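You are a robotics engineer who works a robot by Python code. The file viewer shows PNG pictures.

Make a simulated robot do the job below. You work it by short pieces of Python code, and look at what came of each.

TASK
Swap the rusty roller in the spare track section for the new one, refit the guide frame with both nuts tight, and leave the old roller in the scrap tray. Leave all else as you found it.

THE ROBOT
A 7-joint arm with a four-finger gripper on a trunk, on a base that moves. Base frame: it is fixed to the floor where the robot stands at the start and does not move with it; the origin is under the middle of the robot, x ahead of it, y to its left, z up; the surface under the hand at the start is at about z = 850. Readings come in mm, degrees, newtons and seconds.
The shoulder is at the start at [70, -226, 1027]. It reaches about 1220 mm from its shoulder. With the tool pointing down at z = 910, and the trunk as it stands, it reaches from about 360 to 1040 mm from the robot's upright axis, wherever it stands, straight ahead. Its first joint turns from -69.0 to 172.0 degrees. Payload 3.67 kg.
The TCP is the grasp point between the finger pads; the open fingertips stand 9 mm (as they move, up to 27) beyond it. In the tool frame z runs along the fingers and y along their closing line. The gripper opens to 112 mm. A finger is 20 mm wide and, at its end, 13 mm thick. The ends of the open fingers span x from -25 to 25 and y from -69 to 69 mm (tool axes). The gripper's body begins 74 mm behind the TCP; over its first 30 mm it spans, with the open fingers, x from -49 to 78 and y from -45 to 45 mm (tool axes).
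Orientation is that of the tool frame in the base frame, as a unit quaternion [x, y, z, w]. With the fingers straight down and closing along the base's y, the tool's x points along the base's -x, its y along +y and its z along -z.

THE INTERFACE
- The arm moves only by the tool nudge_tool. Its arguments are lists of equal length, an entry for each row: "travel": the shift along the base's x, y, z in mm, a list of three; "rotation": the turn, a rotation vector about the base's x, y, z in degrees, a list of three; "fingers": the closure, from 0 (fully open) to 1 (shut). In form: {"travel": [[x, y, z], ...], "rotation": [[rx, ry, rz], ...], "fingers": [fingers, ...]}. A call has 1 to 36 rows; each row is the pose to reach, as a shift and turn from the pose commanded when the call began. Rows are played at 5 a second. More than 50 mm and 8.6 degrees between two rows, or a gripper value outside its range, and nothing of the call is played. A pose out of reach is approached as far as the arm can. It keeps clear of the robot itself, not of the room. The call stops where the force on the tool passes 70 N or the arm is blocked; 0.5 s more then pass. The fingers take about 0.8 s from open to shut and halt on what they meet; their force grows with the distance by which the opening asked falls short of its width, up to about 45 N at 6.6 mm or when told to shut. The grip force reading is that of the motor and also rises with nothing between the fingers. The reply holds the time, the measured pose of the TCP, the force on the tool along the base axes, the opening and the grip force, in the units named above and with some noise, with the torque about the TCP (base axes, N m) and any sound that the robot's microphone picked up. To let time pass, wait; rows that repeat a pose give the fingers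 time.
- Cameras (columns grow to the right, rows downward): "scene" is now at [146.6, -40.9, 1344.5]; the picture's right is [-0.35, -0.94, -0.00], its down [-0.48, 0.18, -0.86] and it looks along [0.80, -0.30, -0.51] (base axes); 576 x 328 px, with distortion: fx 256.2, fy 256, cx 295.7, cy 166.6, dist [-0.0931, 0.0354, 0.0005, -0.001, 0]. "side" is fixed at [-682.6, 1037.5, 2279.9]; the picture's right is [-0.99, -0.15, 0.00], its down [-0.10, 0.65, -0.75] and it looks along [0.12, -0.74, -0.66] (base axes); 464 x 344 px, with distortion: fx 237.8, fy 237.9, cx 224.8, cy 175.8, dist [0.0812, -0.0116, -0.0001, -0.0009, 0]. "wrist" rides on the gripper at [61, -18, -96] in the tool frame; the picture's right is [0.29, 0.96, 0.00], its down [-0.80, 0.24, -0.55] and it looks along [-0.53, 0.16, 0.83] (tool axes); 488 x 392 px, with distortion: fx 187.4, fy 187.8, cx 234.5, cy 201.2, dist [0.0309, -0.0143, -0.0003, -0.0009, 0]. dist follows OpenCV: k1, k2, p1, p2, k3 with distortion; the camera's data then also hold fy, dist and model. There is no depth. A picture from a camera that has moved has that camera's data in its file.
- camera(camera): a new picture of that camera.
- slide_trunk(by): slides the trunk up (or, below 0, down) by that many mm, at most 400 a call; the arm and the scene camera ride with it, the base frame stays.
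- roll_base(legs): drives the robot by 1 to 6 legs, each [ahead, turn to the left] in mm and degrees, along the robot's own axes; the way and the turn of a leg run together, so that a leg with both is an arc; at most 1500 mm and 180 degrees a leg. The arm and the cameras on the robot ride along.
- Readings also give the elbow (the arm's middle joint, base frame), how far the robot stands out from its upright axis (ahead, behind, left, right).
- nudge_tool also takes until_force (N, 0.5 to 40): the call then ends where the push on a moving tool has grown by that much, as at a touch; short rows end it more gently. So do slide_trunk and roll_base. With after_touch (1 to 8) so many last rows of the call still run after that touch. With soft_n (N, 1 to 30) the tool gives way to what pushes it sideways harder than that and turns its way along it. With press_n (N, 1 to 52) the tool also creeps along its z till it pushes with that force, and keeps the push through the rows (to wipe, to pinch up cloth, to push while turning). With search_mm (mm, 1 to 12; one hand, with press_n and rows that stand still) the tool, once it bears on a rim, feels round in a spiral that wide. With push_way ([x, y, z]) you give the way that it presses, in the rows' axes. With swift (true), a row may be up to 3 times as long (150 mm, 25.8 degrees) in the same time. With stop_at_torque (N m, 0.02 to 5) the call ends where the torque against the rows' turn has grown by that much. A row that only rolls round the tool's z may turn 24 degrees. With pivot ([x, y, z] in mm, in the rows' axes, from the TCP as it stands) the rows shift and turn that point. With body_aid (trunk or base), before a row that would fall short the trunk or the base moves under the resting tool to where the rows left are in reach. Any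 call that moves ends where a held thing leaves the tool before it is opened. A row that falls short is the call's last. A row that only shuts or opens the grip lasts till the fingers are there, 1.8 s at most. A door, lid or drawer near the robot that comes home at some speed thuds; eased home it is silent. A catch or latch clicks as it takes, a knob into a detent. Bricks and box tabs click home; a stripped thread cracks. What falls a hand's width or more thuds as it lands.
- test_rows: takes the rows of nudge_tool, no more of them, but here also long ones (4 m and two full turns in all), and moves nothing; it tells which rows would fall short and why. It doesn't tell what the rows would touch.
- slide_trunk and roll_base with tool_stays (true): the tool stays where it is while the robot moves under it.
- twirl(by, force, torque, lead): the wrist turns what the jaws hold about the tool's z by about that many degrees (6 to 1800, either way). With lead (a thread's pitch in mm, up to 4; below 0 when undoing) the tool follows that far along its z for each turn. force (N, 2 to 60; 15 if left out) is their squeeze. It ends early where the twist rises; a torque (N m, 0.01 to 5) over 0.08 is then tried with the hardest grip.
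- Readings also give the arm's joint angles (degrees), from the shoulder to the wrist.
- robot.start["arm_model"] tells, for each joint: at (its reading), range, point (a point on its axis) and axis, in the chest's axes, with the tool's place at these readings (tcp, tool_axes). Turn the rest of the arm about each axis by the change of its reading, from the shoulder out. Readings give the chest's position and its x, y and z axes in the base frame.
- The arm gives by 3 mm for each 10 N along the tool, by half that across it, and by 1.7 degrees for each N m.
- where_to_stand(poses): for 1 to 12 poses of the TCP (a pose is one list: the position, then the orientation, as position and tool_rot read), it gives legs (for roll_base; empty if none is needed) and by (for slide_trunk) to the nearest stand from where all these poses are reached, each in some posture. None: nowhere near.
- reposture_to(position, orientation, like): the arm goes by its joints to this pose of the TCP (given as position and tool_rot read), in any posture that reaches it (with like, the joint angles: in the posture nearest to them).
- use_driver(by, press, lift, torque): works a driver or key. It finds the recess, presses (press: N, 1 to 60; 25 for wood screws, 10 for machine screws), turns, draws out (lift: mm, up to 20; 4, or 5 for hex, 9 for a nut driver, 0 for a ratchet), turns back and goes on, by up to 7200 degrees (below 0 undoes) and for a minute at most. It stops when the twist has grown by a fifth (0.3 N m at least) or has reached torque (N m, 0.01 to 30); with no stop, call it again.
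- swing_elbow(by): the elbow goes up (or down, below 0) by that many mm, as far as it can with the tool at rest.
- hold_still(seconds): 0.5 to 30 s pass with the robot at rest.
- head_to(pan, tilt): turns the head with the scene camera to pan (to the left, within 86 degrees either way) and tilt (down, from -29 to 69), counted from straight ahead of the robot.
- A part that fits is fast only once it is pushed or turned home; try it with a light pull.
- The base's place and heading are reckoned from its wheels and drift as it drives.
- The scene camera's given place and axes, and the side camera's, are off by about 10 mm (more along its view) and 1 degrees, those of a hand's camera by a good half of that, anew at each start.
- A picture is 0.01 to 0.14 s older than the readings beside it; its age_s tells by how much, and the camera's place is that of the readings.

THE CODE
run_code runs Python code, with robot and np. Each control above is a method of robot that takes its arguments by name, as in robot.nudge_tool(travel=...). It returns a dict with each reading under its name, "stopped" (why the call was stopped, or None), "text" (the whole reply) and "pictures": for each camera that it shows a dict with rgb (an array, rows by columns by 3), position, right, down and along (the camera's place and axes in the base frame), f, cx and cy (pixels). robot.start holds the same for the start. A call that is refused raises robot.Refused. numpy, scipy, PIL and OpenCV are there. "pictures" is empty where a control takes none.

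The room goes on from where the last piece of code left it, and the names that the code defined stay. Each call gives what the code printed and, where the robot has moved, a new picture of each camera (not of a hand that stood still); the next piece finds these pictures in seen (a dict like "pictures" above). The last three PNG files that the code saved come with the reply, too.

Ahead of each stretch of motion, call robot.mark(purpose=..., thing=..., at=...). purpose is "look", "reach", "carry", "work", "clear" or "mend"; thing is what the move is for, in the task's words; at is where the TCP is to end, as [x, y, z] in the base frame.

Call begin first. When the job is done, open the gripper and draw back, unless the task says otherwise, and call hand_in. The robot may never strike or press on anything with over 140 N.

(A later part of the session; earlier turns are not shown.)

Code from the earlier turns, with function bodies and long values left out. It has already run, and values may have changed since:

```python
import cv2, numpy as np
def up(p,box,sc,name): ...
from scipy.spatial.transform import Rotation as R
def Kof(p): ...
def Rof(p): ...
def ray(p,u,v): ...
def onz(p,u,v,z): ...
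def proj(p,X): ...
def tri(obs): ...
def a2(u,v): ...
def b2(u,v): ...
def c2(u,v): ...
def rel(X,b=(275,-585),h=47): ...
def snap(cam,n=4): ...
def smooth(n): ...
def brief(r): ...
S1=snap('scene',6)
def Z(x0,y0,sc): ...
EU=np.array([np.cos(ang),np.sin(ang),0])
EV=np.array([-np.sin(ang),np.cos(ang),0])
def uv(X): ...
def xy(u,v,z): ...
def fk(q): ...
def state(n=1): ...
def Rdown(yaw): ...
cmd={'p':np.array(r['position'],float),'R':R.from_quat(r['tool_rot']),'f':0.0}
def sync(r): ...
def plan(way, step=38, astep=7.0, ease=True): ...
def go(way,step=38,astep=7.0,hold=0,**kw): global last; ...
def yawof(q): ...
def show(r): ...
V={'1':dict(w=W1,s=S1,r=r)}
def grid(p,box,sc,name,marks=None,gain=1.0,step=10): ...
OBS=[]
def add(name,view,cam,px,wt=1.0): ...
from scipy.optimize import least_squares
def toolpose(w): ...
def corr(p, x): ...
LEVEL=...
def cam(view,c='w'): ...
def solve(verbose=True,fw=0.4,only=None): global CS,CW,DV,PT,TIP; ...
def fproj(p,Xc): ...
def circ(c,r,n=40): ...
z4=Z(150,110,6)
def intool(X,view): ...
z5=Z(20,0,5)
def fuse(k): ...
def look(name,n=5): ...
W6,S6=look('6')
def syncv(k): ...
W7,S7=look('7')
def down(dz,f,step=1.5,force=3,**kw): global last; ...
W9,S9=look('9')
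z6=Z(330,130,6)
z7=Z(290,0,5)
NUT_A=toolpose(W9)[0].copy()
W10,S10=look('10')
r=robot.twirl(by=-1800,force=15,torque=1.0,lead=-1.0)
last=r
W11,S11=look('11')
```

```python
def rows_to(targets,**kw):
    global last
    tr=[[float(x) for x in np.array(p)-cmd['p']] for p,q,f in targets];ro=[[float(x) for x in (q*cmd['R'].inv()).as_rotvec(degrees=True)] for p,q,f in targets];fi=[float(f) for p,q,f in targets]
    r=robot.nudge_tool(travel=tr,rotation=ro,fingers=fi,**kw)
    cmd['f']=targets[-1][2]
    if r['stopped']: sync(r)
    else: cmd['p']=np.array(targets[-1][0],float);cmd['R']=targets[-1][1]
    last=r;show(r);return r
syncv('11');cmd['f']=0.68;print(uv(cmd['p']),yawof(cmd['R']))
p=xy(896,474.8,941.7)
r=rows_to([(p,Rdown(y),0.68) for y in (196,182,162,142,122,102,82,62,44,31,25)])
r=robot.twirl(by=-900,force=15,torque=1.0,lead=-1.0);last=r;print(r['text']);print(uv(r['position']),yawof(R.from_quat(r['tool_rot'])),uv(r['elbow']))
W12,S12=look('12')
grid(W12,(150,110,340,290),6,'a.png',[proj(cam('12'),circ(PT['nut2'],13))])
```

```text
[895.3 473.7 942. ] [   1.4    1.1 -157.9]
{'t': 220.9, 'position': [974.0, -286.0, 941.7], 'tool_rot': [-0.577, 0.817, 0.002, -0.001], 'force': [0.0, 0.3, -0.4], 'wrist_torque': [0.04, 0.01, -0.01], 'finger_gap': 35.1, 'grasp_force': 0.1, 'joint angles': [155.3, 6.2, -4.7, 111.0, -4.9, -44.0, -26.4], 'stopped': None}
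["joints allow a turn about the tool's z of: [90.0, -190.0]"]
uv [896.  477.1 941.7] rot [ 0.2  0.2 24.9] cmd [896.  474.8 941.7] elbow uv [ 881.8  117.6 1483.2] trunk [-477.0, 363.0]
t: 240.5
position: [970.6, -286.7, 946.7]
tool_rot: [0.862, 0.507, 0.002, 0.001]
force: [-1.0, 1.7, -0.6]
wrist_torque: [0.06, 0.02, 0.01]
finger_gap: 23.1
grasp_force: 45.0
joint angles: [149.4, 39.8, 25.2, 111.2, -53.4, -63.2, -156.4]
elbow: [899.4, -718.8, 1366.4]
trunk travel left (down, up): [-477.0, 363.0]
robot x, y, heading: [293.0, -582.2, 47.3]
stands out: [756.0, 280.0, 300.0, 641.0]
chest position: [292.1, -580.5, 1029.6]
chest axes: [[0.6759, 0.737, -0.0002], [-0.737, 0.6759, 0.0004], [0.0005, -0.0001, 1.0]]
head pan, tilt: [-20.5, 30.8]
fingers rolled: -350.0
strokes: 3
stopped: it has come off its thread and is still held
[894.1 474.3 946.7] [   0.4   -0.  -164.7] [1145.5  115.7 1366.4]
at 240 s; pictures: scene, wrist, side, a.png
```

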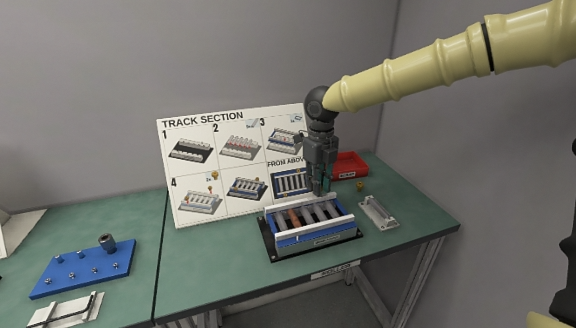

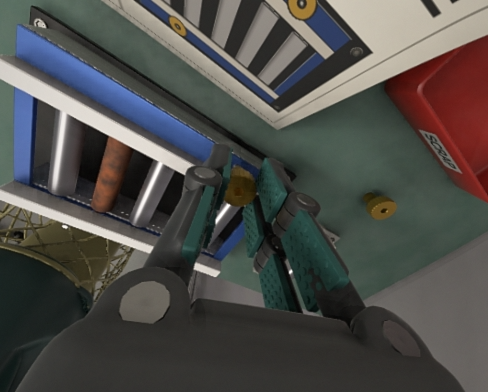

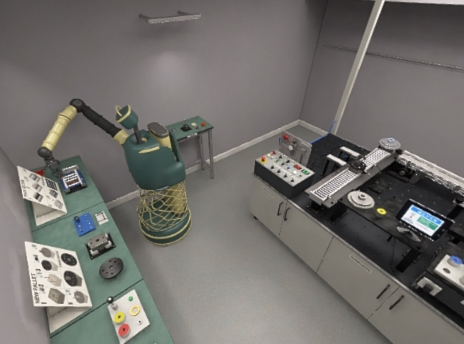

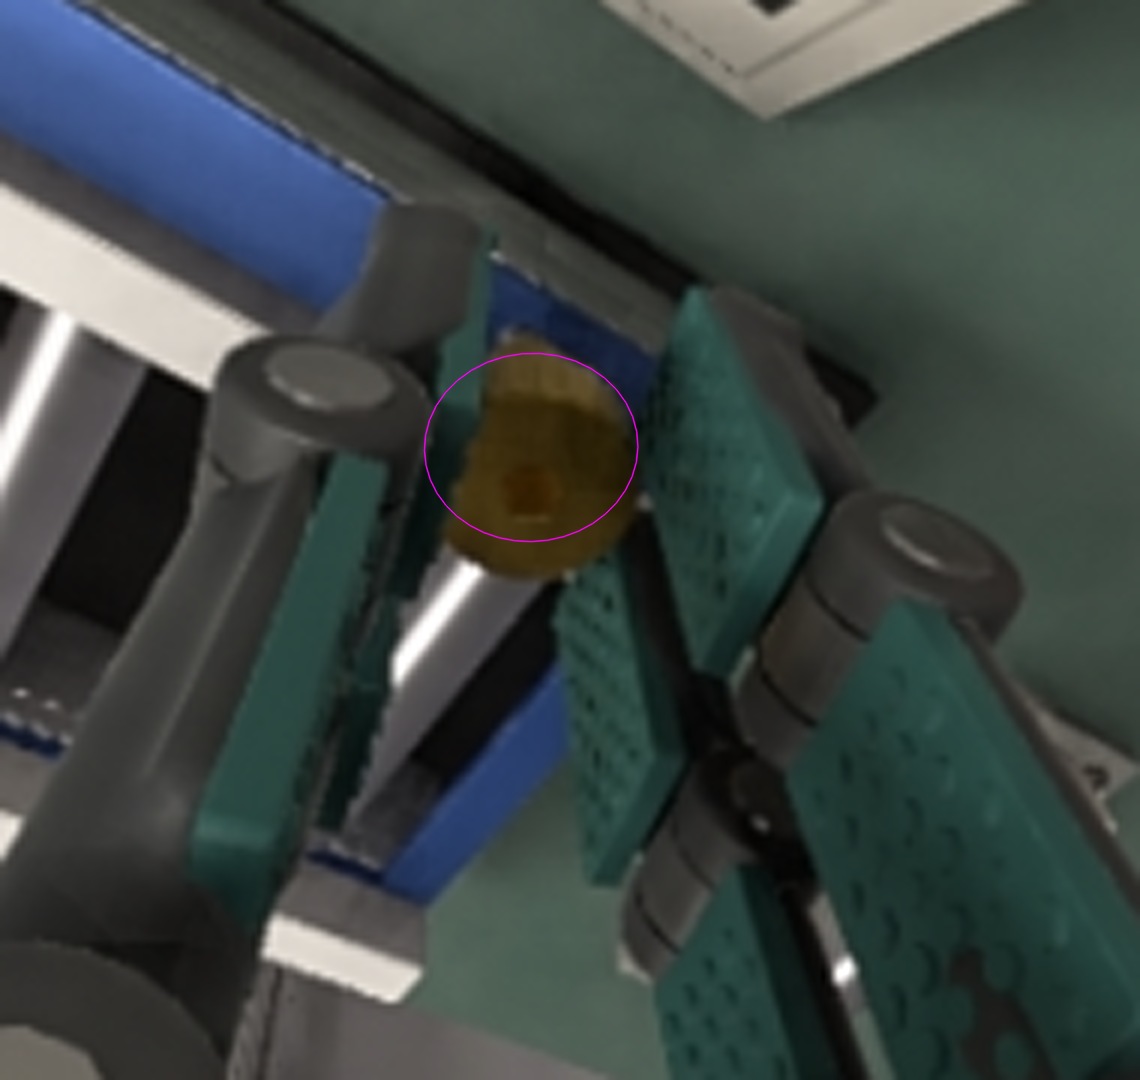

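```python
syncv('12');cmd['f']=1.0;print(uv(cmd['p']),yawof(cmd['R']))
NB=(1000,503)
robot.mark(purpose='carry',thing='back nut',at=list(map(float,xy(*NB,893))))
r=go([(xy(894.5,474.3,968),Rdown(192),1),(xy(910,472,985),Rdown(165),1),(xy(990,495,975),Rdown(75),1),(xy(*NB,945),Rdown(45),1),(xy(*NB,903),Rdown(20),1)],step=28,astep=6.8)
W13,S13=look('13')
r=down(15,1.0)
W14,S14=look('14');print(uv(toolpose(W14)[0]))
```

```text
[895.5 474.6 947.1] [   0.4    0.1 -164.7]
{'t': 246.6, 'position': [1065.5, -340.5, 902.6], 'tool_rot': [-0.543, 0.84, 0.002, -0.001], 'force': [-0.7, 0.7, -0.9], 'wrist_torque': [-0.01, -0.03, -0.01], 'finger_gap': 23.1, 'grasp_force': 44.8, 'joint angles': [150.3, 12.7, -10.9, 105.5, -7.5, -43.2, -28.6], 'stopped': None}
["joints allow a turn about the tool's z of: [150.0, -180.0]"]
uv [999.5 502.2 902.6] rot [ 0.2  0.2 20.2] cmd [1000.  503.  903.] elbow uv [ 944.2  149.9 1449. ] trunk [-477.0, 363.0]
{'t': 248.9, 'position': [1066.5, -340.4, 893.4], 'tool_rot': [-0.544, 0.839, 0.002, -0.001], 'force': [-1.1, -0.6, 1.6], 'wrist_torque': [0.03, 0.05, -0.02], 'finger_gap': 23.1, 'grasp_force': 44.4, 'joint angles': [149.5, 12.8, -10.7, 105.6, -7.6, -42.4, -28.6], 'stopped': "stopped in row 9: the force on the tool changed by as much as was asked; the commanded pose now lies on the row's line, as far along as the tool got"}
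["joints allow a turn about the tool's z of: [160.0, -180.0]", "stopped in row 9: the force on the tool changed by as much as was asked; the commanded pose now lies on the row's line, as far along as the tool got"]
uv [1000.2  503.   893.4] rot [ 0.2  0.2 20.3] cmd [1000.   503.   893.4] elbow uv [ 947.5  158.8 1446.6] trunk [-477.0, 363.0]
[999.8 503.3 893.9]
at 249 s; pictures: scene, wrist, side
```

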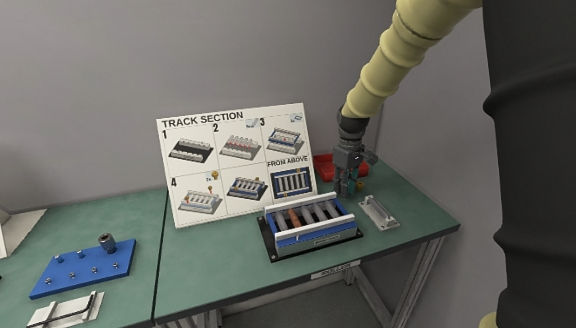

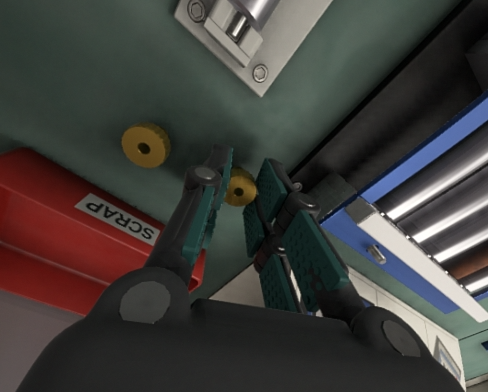

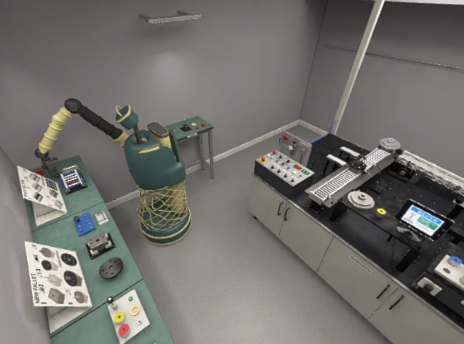

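```python
robot.mark(purpose='clear',thing='back nut',at=list(map(float,cmd['p'])))
r=robot.nudge_tool(travel=[[0,0,0]]*4,rotation=[[0,0,0]]*4,fingers=[0.82,0.77,0.72,0.66]);cmd['f']=0.66;last=r;show(r)
W15,S15=look('15');NUT_B=(toolpose(W15)[0]+toolpose(W14)[0])/2;print(uv(NUT_B))
allm=lambda k:[proj(cam(k),PT[n]) for n in PT if (PT[n]-cam(k)['position'])@cam(k)['along']>40]
grid(W13,(280,0,488,330),4,'a.png',allm('13'),gain=1.3)
grid(W12,(0,0,260,290),4,'b.png',allm('12'),gain=1.3)
grid(W10,(0,0,260,290),4,'c.png',allm('10'),gain=1.3)
```

```text
{'t': 250.3, 'position': [1068.9, -339.4, 895.1], 'tool_rot': [-0.544, 0.839, 0.0, 0.002], 'force': [0.3, 0.1, 0.0], 'wrist_torque': [-0.03, -0.01, 0.0], 'finger_gap': 38.4, 'grasp_force': 0.2, 'joint angles': [149.5, 12.6, -10.9, 105.7, -7.7, -42.0, -28.5], 'stopped': None}
['mean force: [-0.16, 0.07, 0.22]', "joints allow a turn about the tool's z of: [160.0, -180.0]"]
uv [1001.2  505.4  895.1] rot [ 0.1 -0.2 20.3] cmd [1000.   503.   893.4] elbow uv [ 946.8  157.7 1446.1] trunk [-477.0, 363.0]
[1000.2  503.6  894.1]
at 250 s; pictures: scene, wrist, side, a.png, b.png, c.png
```

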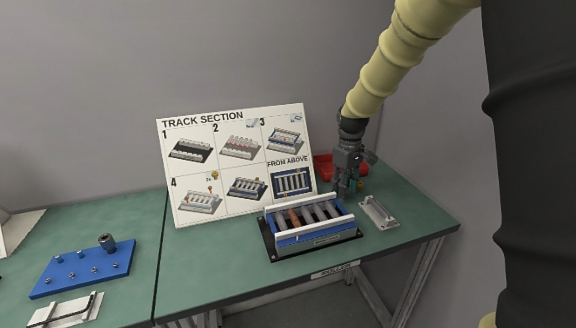

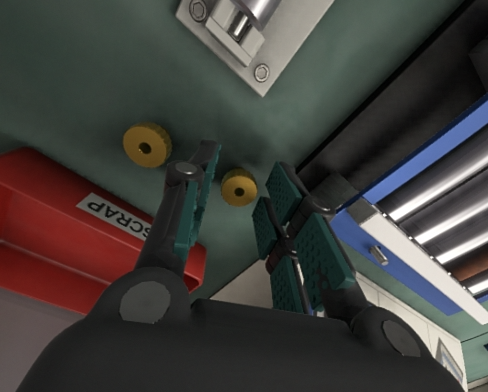

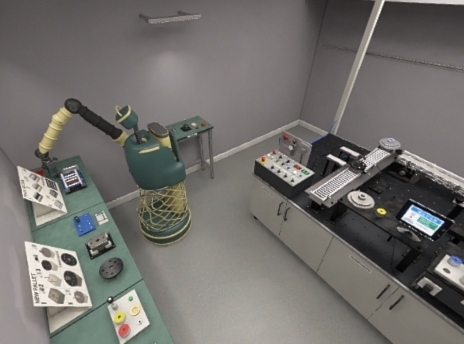

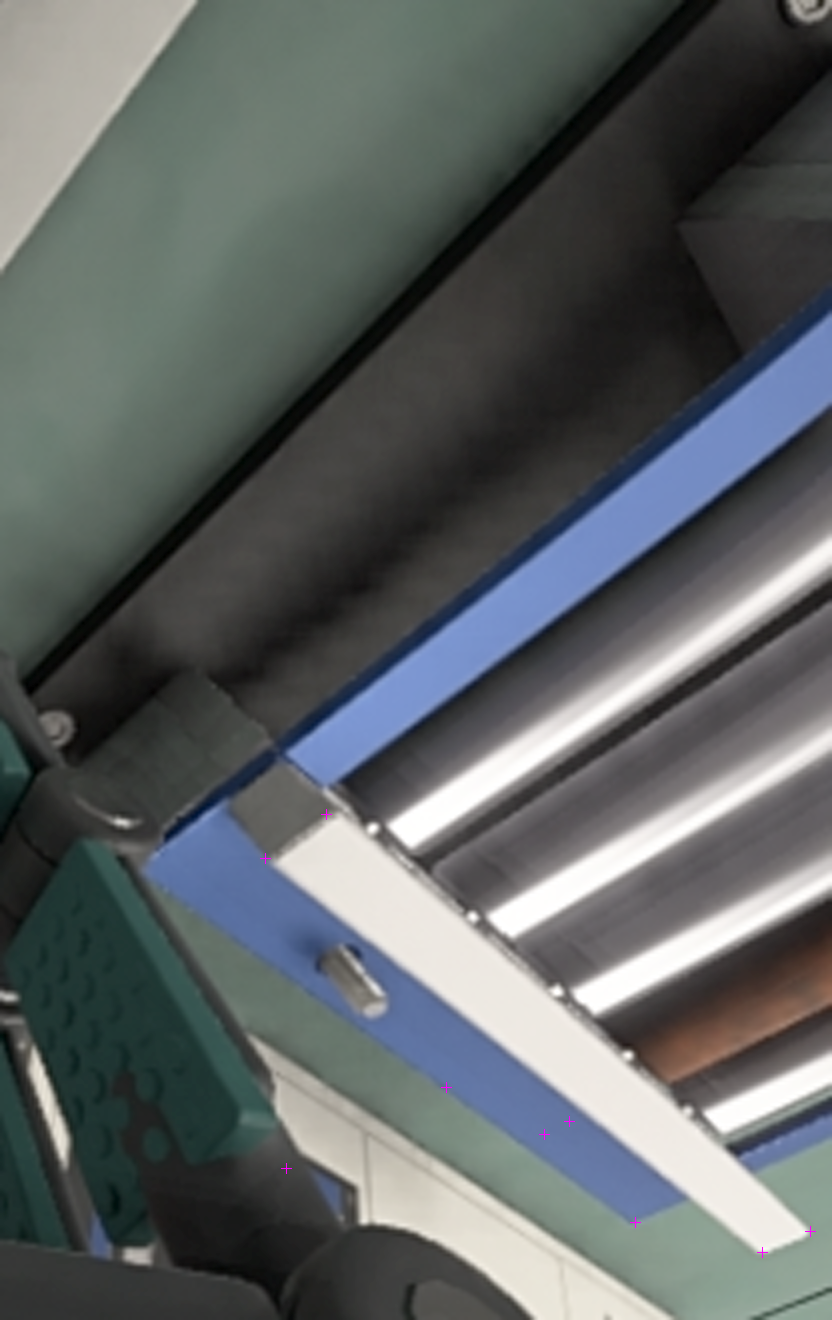

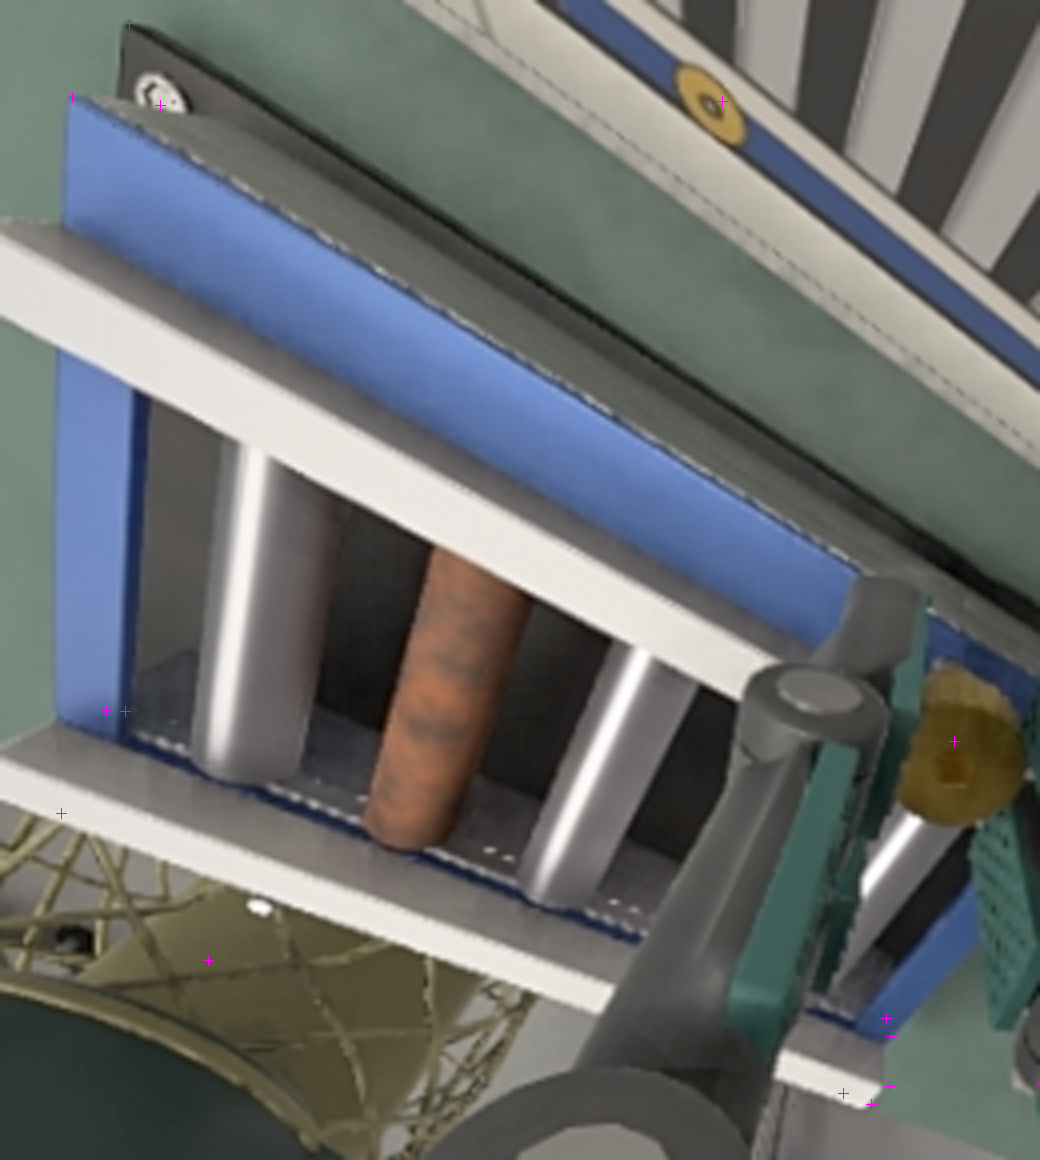

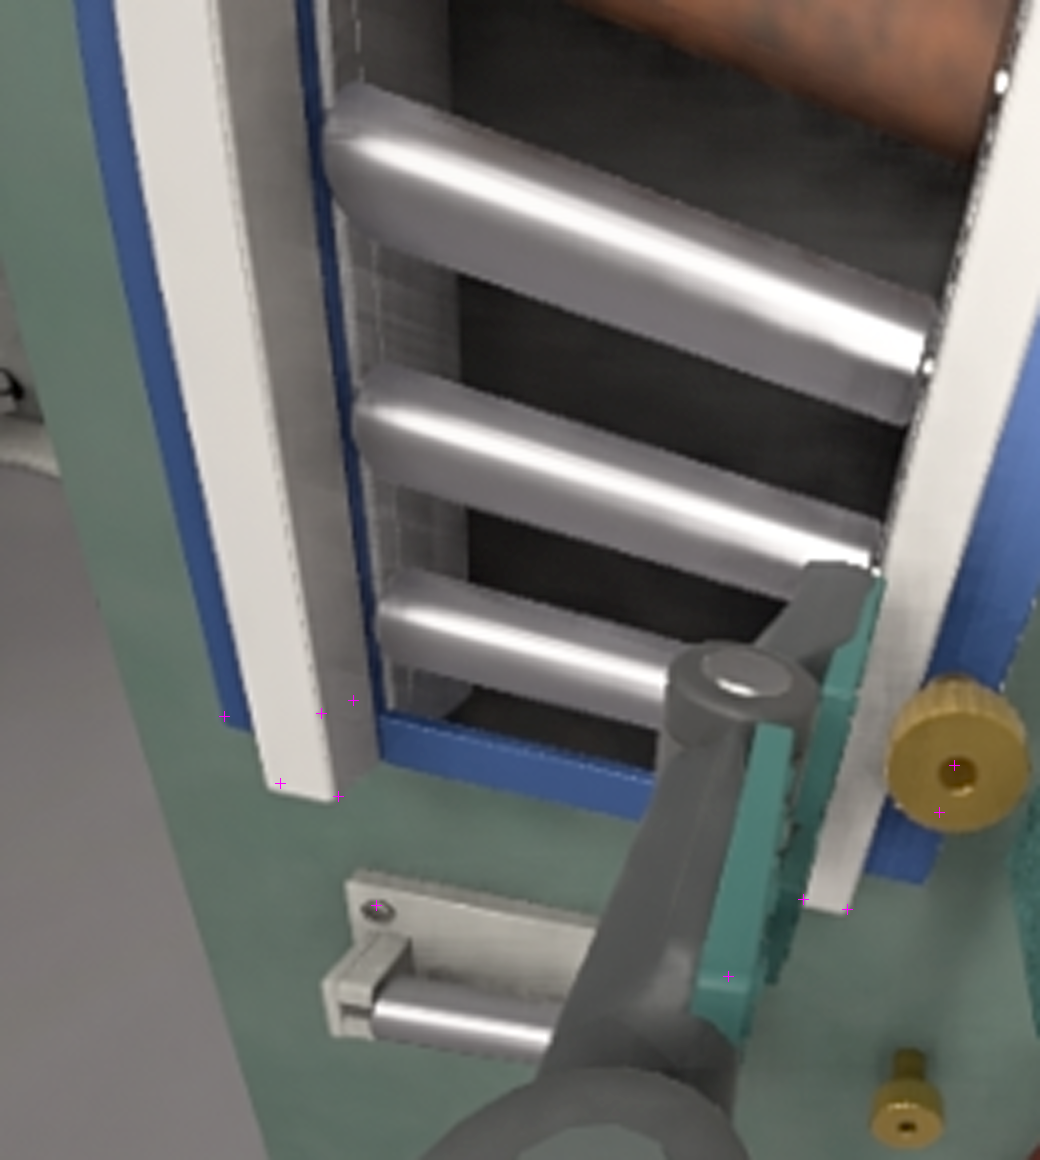

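```python
z13=Z(280,0,4);z0=Z(0,0,4)
for n,p in [('railB_Rf',(337,812)),('railB_Rb',(270,862)),('blueBL',(636,1223)),('railB_Lb',(765,1252)),('railB_Lf',(812,1231)),('screwBR',(57,727)),('stud2',(375,1004))]: add(n,'13','w',z13(*p))
for n,p in [('blueBL',(68,95)),('plateBL',(127,22)),('cardnutA',(711,105)),('railF_Rb',(885,1088)),('railF_Rf',(867,1109)),('stud1',(260,906))]: add(n,'12','w',z0(*p))
for n,p in [('railF_Rf',(270,790)),('railF_Rb',(335,803)),('blueFR',(225,727)),('crscrewF',(378,909)),('blueBR',(923,885))]: add(n,'10','w',z0(*p))
add('blueBR','6','w',z6(608,538));add('blueBR','13','w',z13(143,868),.5);LEVEL[3].append('blueBR')
def blob(p,u,v,rad=4,dark=True):
    g=p['rgb'].astype(float).sum(2);u0,v0=int(round(u)),int(round(v));a=g[v0-rad:v0+rad+1,u0-rad:u0+rad+1]
    a=(np.median(a)-a) if dark else (a-np.median(a));a=np.clip(a-0.4*a.max(),0,None)
    yy,xx=np.mgrid[-rad:rad+1,-rad:rad+1];return np.array([u0+(a*xx).sum()/a.sum(),v0+(a*yy).sum()/a.sum()])
add('cardnutA','10','w',blob(W10,351.5,88.5,2));add('cardnutB','10','w',blob(W10,388.5,206.5,2))
for k,p in [('9',(238,192)),('10',z0(907,1126)),('12',(384,210.5)),('11',(372,227.5)),('15',(144.5,148.5))]:
    b=blob(V[k]['w'],*p,rad=6 if k in('9','15') else 3);print(k,b);add('nutA',k,'w',b)
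OBS[:]=[o for o in OBS if not(o[0]=='nutA' and o[1] in('9','11','15'))]+[o for o in OBS if o[0]=='nutA' and o[1] in('9','15')]
add('crscrewB','15','w',(261,72.5),.5)
OBS[:]=[o for o in OBS if not(o[0]=='railF_Lf' and o[2]=='s')]
solve()
# card shift in the scene picture
g1=cv2.cvtColor(S1['rgb'],cv2.COLOR_RGB2GRAY).astype(np.float32);g2=cv2.cvtColor(S15['rgb'],cv2.COLOR_RGB2GRAY).astype(np.float32)
for nm,(x0,y0,x1,y1) in {'card':(155,110,255,225),'blue plate':(25,228,140,300)}.items():
    print(nm,cv2.phaseCorrelate(g1[y0:y1,x0:x1].copy(),g2[y0:y1,x0:x1].copy()))
```

```text
9 [238.1 192.1]
10 [226.3 281.4]
12 [383.1 210.5]
11 [371.5 227.4]
15 [146.  147.7]
CW [0.31, -0.54, -0.1, -3.08, -2.93, -0.97] CS [0.22, -0.3, -0.41, -0.94, -4.29, 0.97] cam in tool [ 63.1 -23.1 -95.9] fx [24.9  5.3  0.4] tips {35.7: 26.1, 38.2: 26.6, 56.2: 24.5, 111.7: 8.3} cost 69.0
{'1': [0.11, -0.01, 0.01, -0.11, 0.13, 0.11], '10': [-0.06, -0.02, 0.01, 0.05, -1.1, 0.09], '12': [-0.05, -0.03, 0.02, 0.53, 0.11, 0.05], '13': [-0.0, 0.07, -0.07, -0.29, -0.03, 0.16], '15': [-0.0, -0.03, -0.04, 0.88, -0.14, 0.16], '2': [-0.01, 0.03, 0.01, 0.03, -0.14, -0.6], '3': [-0.0, -0.05, 0.05, -0.07, 0.27, 0.18], '4': [0.01, 0.01, 0.09, -0.48, 0.31, -0.53], '5': [-0.02, 0.05, -0.05, -0.58, -0.25, 0.06], '6': [-0.0, -0.02, 0.01, 0.11, -0.5, -0.11], '7': [-0.04, 0.01, -0.03, -0.16, -0.33, -0.34], '9': [0.02, -0.01, -0.0, 0.23, 0.38, 0.01]}
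blueBL [738.3 483.7 893.6] [('5w', [0.1, -0.2]), ('4w', [0.0, -0.2]), ('3w', [0.4, 0.2]), ('13w', [-0.1, -0.1]), ('12w', [-0.1, 0.2])]
blueBR [944.5 483.5 893.5] [('10w', [0.1, -0.1]), ('6w', [-0.1, 0.2]), ('13w', [-0.1, 0.3])]
blueFL [738.2 334.9 893.5] [('1w', [-0.1, 0.1]), ('2w', [0.1, 0.1]), ('3w', [-0.1, -0.2]), ('4w', [-0.5, 0.2]), ('5w', [-0.8, 0.0]), ('6w', [-0.0, -0.1])]
blueFR [944.8 335.  893.5] [('1w', [-0.0, -0.3]), ('2w', [-0.4, 0.4]), ('10w', [-0.0, -0.3])]
cardnutA [815.7 532.  882.7] [('1w', [0.2, 0.1]), ('2w', [0.2, 0.0]), ('1s', [-0.1, 0.1]), ('3w', [-0.1, -0.0]), ('4w', [0.0, 0.2]), ('12w', [0.3, 0.1]), ('10w', [0.0, -0.2])]
cardnutB [868.6 564.2 938.2] [('1w', [0.0, 0.2]), ('3w', [0.2, 0.0]), ('1s', [-0.1, -0.1]), ('4w', [-0.0, -0.0]), ('10w', [-0.1, -0.0])]
crscrewB [1030.3  442.2  858.6] [('3w', [0.2, -0.1]), ('1s', [0.2, 0.2]), ('6w', [0.1, 0.2]), ('7w', [0.0, -0.1]), ('15w', [0.3, 0.3])]
crscrewF [1028.8  336.7  858.7] [('1w', [0.4, 0.3]), ('3w', [0.1, -0.1]), ('1s', [-0.4, 0.4]), ('2w', [0.0, 0.1]), ('7w', [0.4, -1.3]), ('10w', [-0.0, 0.1])]
nut1 [787.8 343.8 922.6] [('1w', [-0.2, 0.0]), ('2w', [-0.2, 0.4]), ('3w', [-0.1, -0.1]), ('1s', [-0.0, -0.0]), ('4w', [-0.1, -0.2])]
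nut2 [895.6 475.5 922.5] [('1w', [0.0, 0.2]), ('1s', [-0.1, -0.6]), ('6w', [-0.1, 0.1]), ('10w', [0.1, -0.0])]
nutA [1062.4  512.5  878.8] [('10w', [-0.0, -0.0]), ('12w', [0.1, -0.1]), ('9w', [0.0, 0.1]), ('15w', [0.0, -0.1])]
plateBL [717.4 489.2 856.4] [('1w', [-0.0, 0.4]), ('2w', [0.0, 0.3]), ('3w', [-0.2, 0.1]), ('1s', [-0.1, 0.2]), ('4w', [-0.2, -0.1]), ('12w', [-0.1, -0.1])]
plateFL [717.4 330.1 853.9] [('1w', [0.1, 0.4]), ('2w', [-0.4, 0.0]), ('3w', [-0.2, -0.1])]
plateFR [963.3 329.2 859.8] [('1w', [-0.1, 0.2]), ('2w', [0.1, -0.1])]
railB_Lb [738.2 465.6 909.3] [('1w', [-0.2, -0.5]), ('2w', [-0.1, -0.1]), ('3w', [-0.1, -0.1]), ('1s', [0.7, -0.2]), ('4w', [0.1, -0.1]), ('5w', [-0.1, -0.0]), ('13w', [-0.0, 0.2])]
railB_Lf [738.  454.7 909. ] [('1w', [-0.2, -0.0]), ('2w', [0.2, 0.1]), ('3w', [-0.3, -0.0]), ('1s', [0.5, 0.3]), ('4w', [0.2, 0.1]), ('5w', [0.0, 0.1]), ('13w', [-0.0, 0.1])]
railB_Rb [945.1 466.2 909.3] [('2w', [0.2, 0.3]), ('1s', [0.0, -0.1]), ('6w', [-0.1, -0.1]), ('10w', [0.1, 0.4]), ('13w', [0.1, -0.2])]
railB_Rf [945.3 455.1 909.3] [('2w', [-0.1, -0.5]), ('1s', [0.1, 0.1]), ('6w', [0.4, -0.4]), ('10w', [-1.6, -0.3]), ('13w', [0.0, 0.0])]
railF_Lb [738.3 364.2 909.3] [('1w', [0.0, -0.4]), ('2w', [0.3, -0.1]), ('3w', [0.3, 0.6]), ('1s', [-0.3, -0.1]), ('4w', [-0.0, -0.1])]
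railF_Lf [737.8 352.  909.1] [('1w', [0.5, -0.1]), ('2w', [0.6, -0.6]), ('3w', [0.1, -0.0]), ('4w', [0.5, 0.7]), ('5w', [0.2, 0.1])]
railF_Rb [944.8 364.4 909.2] [('2w', [0.1, 0.0]), ('1s', [-0.2, -0.1]), ('12w', [0.1, -0.1]), ('10w', [-0.1, 0.1])]
railF_Rf [944.5 353.8 909.7] [('2w', [-0.0, -0.5]), ('1s', [-0.2, -0.1]), ('12w', [-0.2, -0.1]), ('10w', [0.3, 0.0])]
screwBL [725.7 480.4 859.4] [('3w', [0.1, -0.0]), ('1s', [-0.3, 0.0]), ('4w', [-0.1, 0.0])]
screwFL [725.9 338.6 859.5] [('1w', [0.0, 0.1]), ('2w', [-0.4, 0.2]), ('3w', [-0.1, 0.1]), ('1s', [0.1, 0.1]), ('4w', [-0.1, -0.2])]
screwFR [957.3 337.6 859.4] [('1w', [-0.1, -0.6]), ('2w', [-0.1, -0.1]), ('1s', [0.5, -0.2]), ('7w', [-0.2, 0.4])]
fingers [[-0.8, 0.1], [-0.0, 0.3], [-0.8, 0.4], [-0.2, 0.3], [0.3, -0.1], [0.4, 0.5], [-0.6, -0.1], [0.2, 0.2], [0.1, -0.1], [0.2, 0.3], [-0.5, -0.3], [-0.3, -0.0], [0.2, 0.3], [0.4, -0.1], [0.1, 0.1], [-0.4, -0.5], [-0.2, 0.0], [0.6, -0.0], [0.6, -0.5], [0.2, 0.1], [0.4, 0.3]]
card ((0.029577452339516697, 0.25288863114187166), 0.9832977296511333)
blue plate ((0.15539094026761546, 0.21645062478121702), 1.024069951860993)
at 250 s; pictures: none, as the robot has not moved
```

```python
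SIL={2:[('5',z5(*p)) for p in [(450,455),(700,545),(950,628),(420,595),(650,665),(880,735)]]+[('12',z0(*p)) for p in [(428,570),(400,690),(372,810),(525,620),(490,740),(462,820)]]+[('10',z0(*p)) for p in [(620,20),(800,95),(950,155)]],
3:[('5',z5(*p)) for p in [(450,120),(750,240),(1050,357),(400,290),(700,402),(1000,507)]]+[('12',z0(*p)) for p in [(600,660),(565,765),(528,865),(690,700),(645,790),(605,875)]]+[('10',z0(*p)) for p in [(450,110),(700,205),(920,293),(460,272),(700,355),(890,420)]]}
def fitcyl(L,x0):
    rays=[(cam(k)['position'],ray(cam(k),*p)) for k,p in L]
    def res(x):
        c=xy(x[0],409,x[1]);a=EV+x[3]*EU;a=a/np.linalg.norm(a);out=[]
        for o,d in rays:
            n=np.cross(d,a);n/=np.linalg.norm(n);out.append(abs((c-o)@n)-x[2])
        return out
    so=least_squares(res,x0);print(np.round(so.x,3).tolist(),np.round(so.fun,1));return so.x
fitcyl(SIL[2],[806,887,9,0]);fitcyl(SIL[3],[842,887,9,0])
for n,(k,p),c in [('stud2',('13',z13(375,1004)),PT['nut2']),('stud1',('12',z0(260,906)),PT['nut1'])]:
    cc=cam(k);d=ray(cc,*p);o=cc['position'];t=((c-o)[:2]@d[:2])/(d[:2]@d[:2]);print(n,uv(o+d*t))
grid(W15,(355,225,405,280),16,'a.png',[proj(cam('15'),circ(PT['nut2']*[1,1,0]+[0,0,z],rr)) for z,rr in[(893.5,4),(905,3)]],gain=1.3)
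grid(W15,(160,0,340,110),6,'b.png',gain=1.2)
```

```text
[805.671, 886.037, 9.247, -0.006] [ 0.7 -0.3 -0.5 -0.   0.1  0.2  0.3 -0.  -0.5 -0.6  0.4  0.2 -0.1  0.1 -0. ]
[841.623, 885.236, 9.505, -0.005] [ 0.5 -0.1 -0.2 -0.8 -0.1 -0.2  1.3 -0.1 -1.  -0.1 -0.4 -0.   0.7  0.4 -0.2  0.1  0.1  0.1]
stud2 [895.6 475.4 904.7]
stud1 [787.2 344.1 905.2]
at 250 s; pictures: a.png, b.png
```

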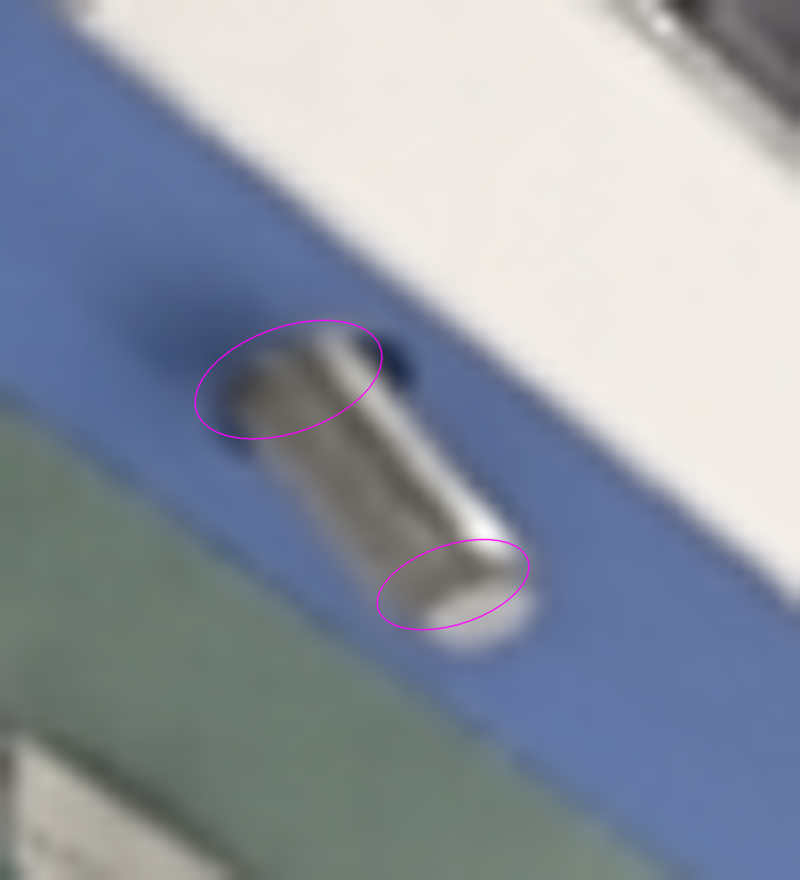

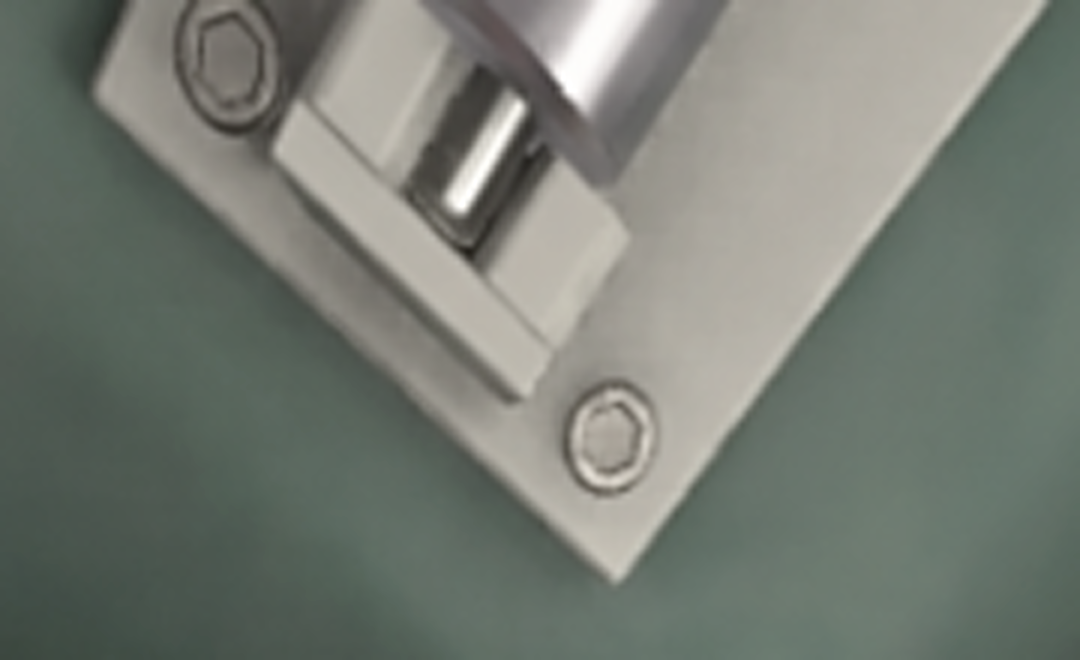

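```python
robot.mark(purpose='reach',thing='guide frame',at=list(map(float,xy(841.5,358.8,923))))
r=go([(xy(1000,503,925),Rdown(18),0.66),(xy(985,485,965),Rdown(0),0.68),(xy(860,370,972),Rdown(-78),0.74),(xy(841.5,358.3,955),Rdown(-90),0.75),(xy(841.5,358.3,924.5),Rdown(-90),0.75)],step=22,astep=6.8,hold=1)
W16,S16=look('16');print(uv(toolpose(W16)[0]))
allm=lambda k:[proj(cam(k),PT[n]) for n in PT if (PT[n]-cam(k)['position'])@cam(k)['along']>40]
grid(W16,(130,0,488,330),3.5,'a.png',allm('16'),gain=1.2)
```

```text
{'t': 254.9, 'position': [851.6, -332.1, 923.4], 'tool_rot': [0.375, 0.927, 0.001, 0.002], 'force': [0.5, 0.3, -0.4], 'wrist_torque': [0.0, -0.02, 0.0], 'finger_gap': 27.9, 'grasp_force': 0.0, 'joint angles': [161.4, -14.1, -11.3, 128.2, 27.2, -38.7, 63.1], 'stopped': None}
["joints allow a turn about the tool's z of: [0.0, -320.0]"]
uv [840.8 358.6 923.4] rot [  0.2  -0.2 -89.6] cmd [841.5 358.3 924.5] elbow uv [ 709.7   58.4 1494.8] trunk [-477.0, 363.0]
[841.  358.8 923.2]
at 255 s; pictures: scene, wrist, side, a.png
```

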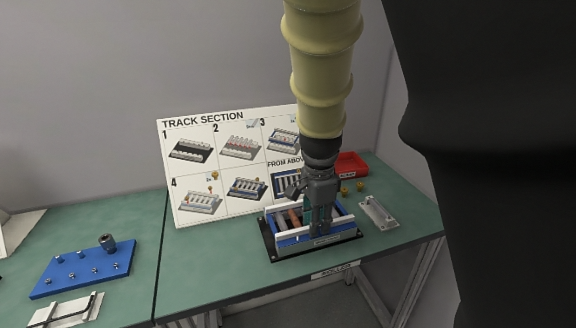

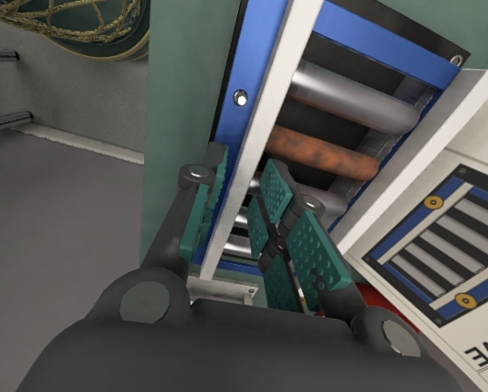

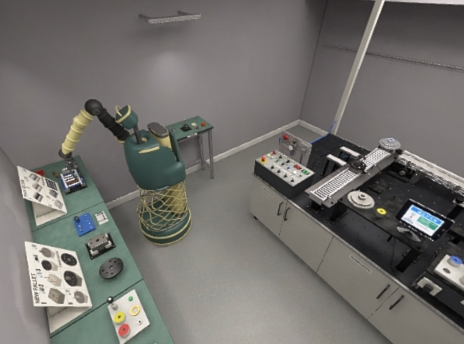

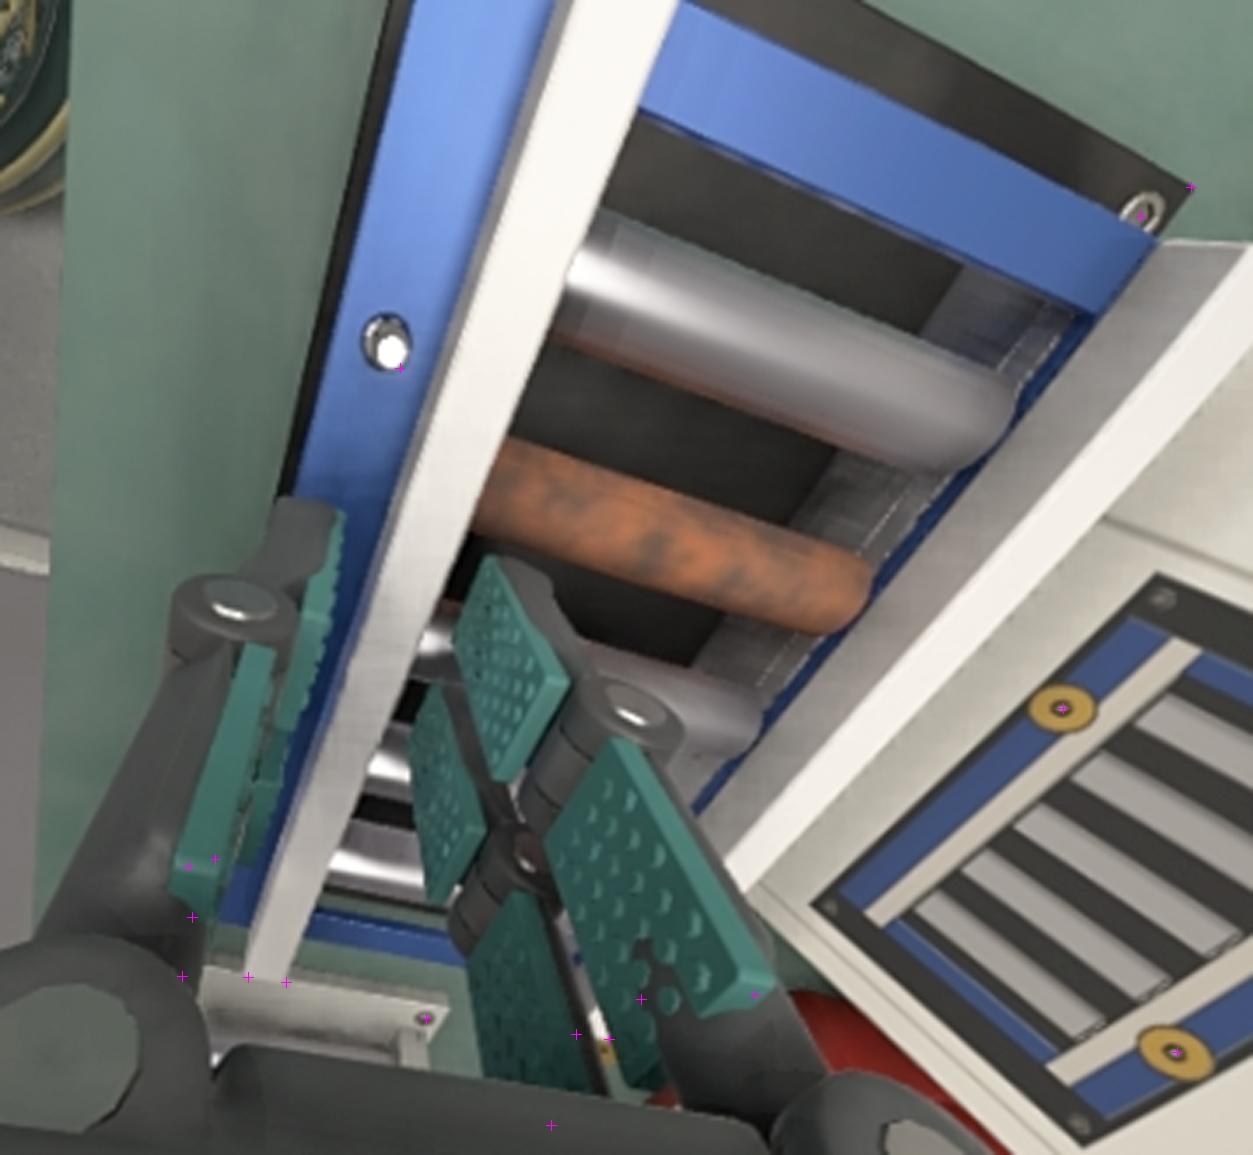

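```python
p=cmd['p']+xy(0.4,0,0)
r=rows_to([(p,Rdown(-90.3),0.85),(p,Rdown(-90.3),1.0),(p,Rdown(-90.3),1.0),(p,Rdown(-90.3),1.0)])
W17,S17=look('17');print(uv(toolpose(W17)[0]),yawof(R.from_matrix(toolpose(W17)[1])))
grid(W17,(130,0,488,330),3.5,'a.png',allm('17'),gain=1.2)
```

```text
{'t': 255.9, 'position': [852.7, -332.5, 923.8], 'tool_rot': [0.38, 0.925, 0.0, 0.002], 'force': [-0.3, -0.2, -0.1], 'wrist_torque': [-0.03, 0.0, 0.01], 'finger_gap': 11.8, 'grasp_force': 44.6, 'joint angles': [161.4, -14.2, -11.5, 128.1, 27.3, -38.9, 63.4], 'stopped': None}
['mean force: [-0.06, 0.15, -0.19]', "joints allow a turn about the tool's z of: [0.0, -320.0]"]
uv [841.9 359.  923.8] rot [  0.1  -0.2 -90.3] cmd [841.9 358.3 924.5] elbow uv [ 707.6   57.5 1501.1] trunk [-477.0, 363.0]
[842.4 359.2 923.7] [  0.1  -0.2 -90.2]
at 256 s; pictures: scene, wrist, side, a.png
```

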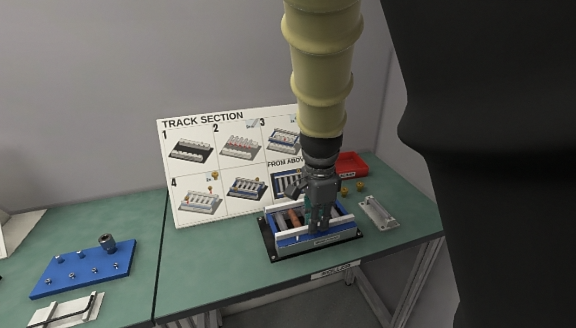

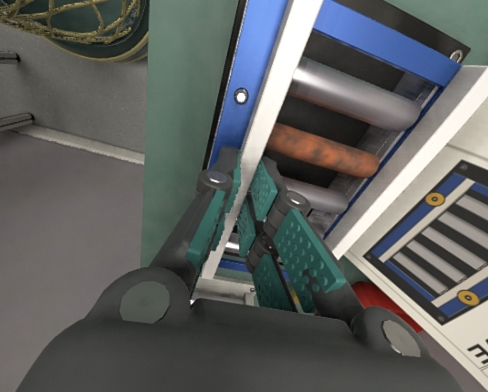

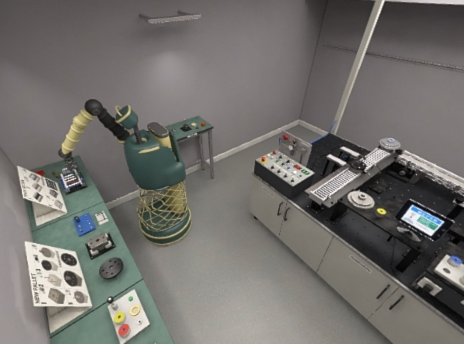

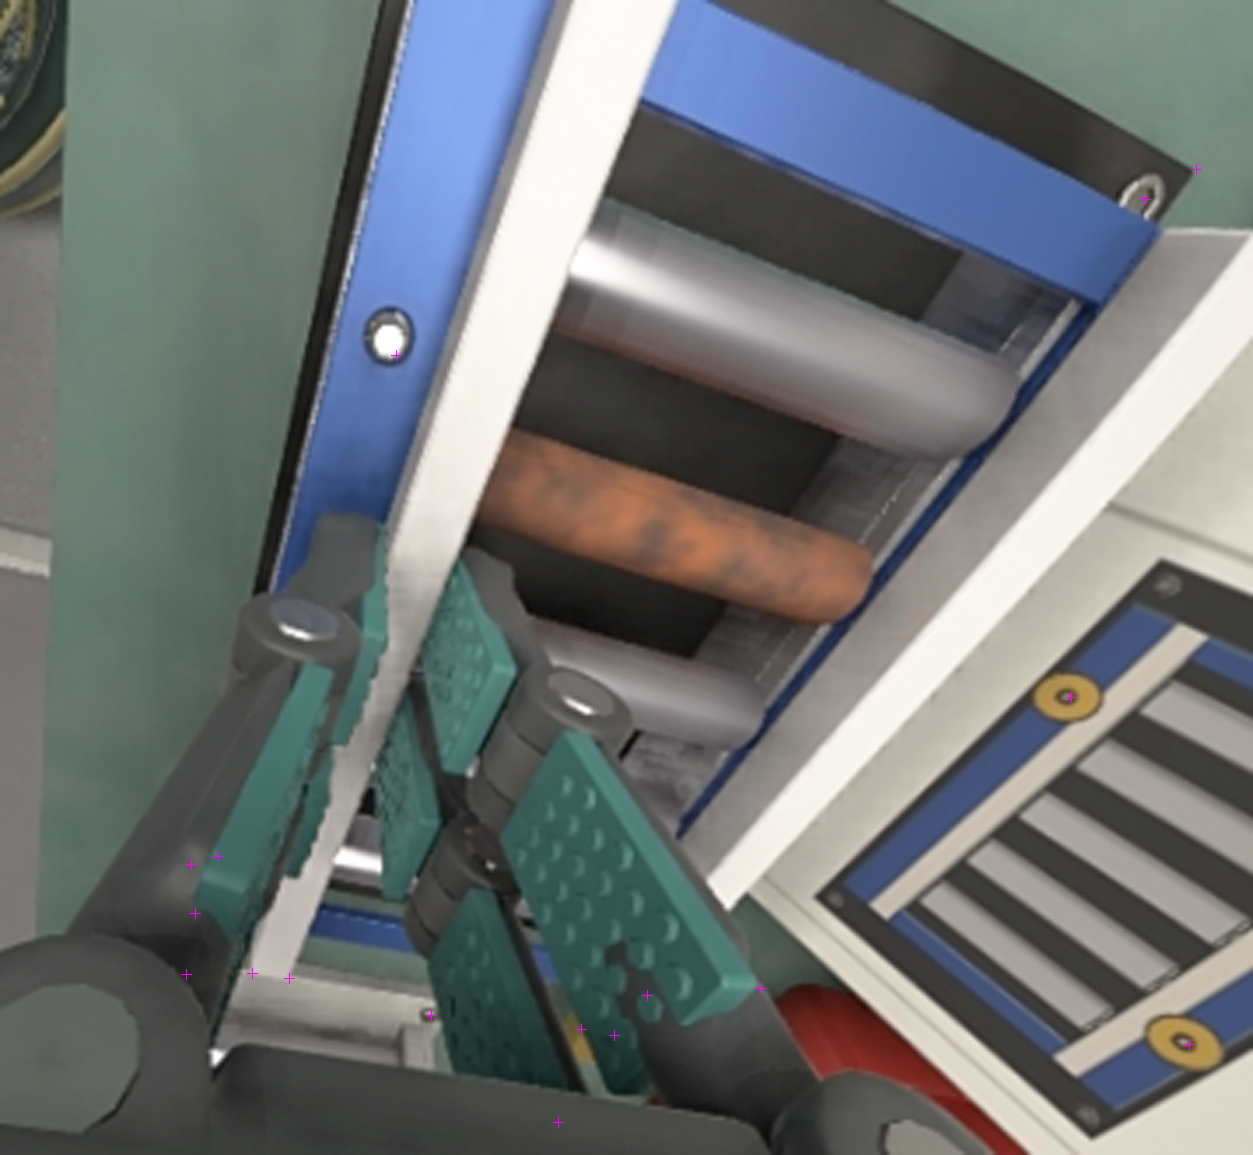

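```python
FRAME_CMD=(cmd['p'].copy(),cmd['R'])
robot.mark(purpose='carry',thing='guide frame',at=list(map(float,xy(585,355,884))))
r=go([(cmd['p']+[0,0,30],cmd['R'],1)],step=4,hold=2)
W18,S18=look('18');print(uv(toolpose(W18)[0]),yawof(R.from_matrix(toolpose(W18)[1])))
grid(W18,(130,0,488,330),3.5,'a.png',gain=1.2)
grid(S18,(240,170,400,280),7,'b.png')
```

```text
{'t': 258.2, 'position': [852.1, -332.7, 954.8], 'tool_rot': [0.38, 0.925, -0.001, 0.001], 'force': [0.5, -0.1, -2.2], 'wrist_torque': [-0.07, 0.11, 0.03], 'finger_gap': 11.8, 'grasp_force': 44.7, 'joint angles': [164.6, -12.7, -10.7, 127.0, 22.4, -42.0, 67.8], 'stopped': None}
['mean force: [0.15, -0.02, -2.77]', "joints allow a turn about the tool's z of: [10.0, -320.0]"]
uv [841.6 358.5 954.8] rot [ -0.1  -0.2 -90.3] cmd [841.9 358.3 954.5] elbow uv [ 719.1   33.1 1511.1] trunk [-477.0, 363.0]
[842.2 359.  954.2] [ -0.1  -0.1 -90.2]
at 258 s; pictures: scene, wrist, side, a.png, b.png
```

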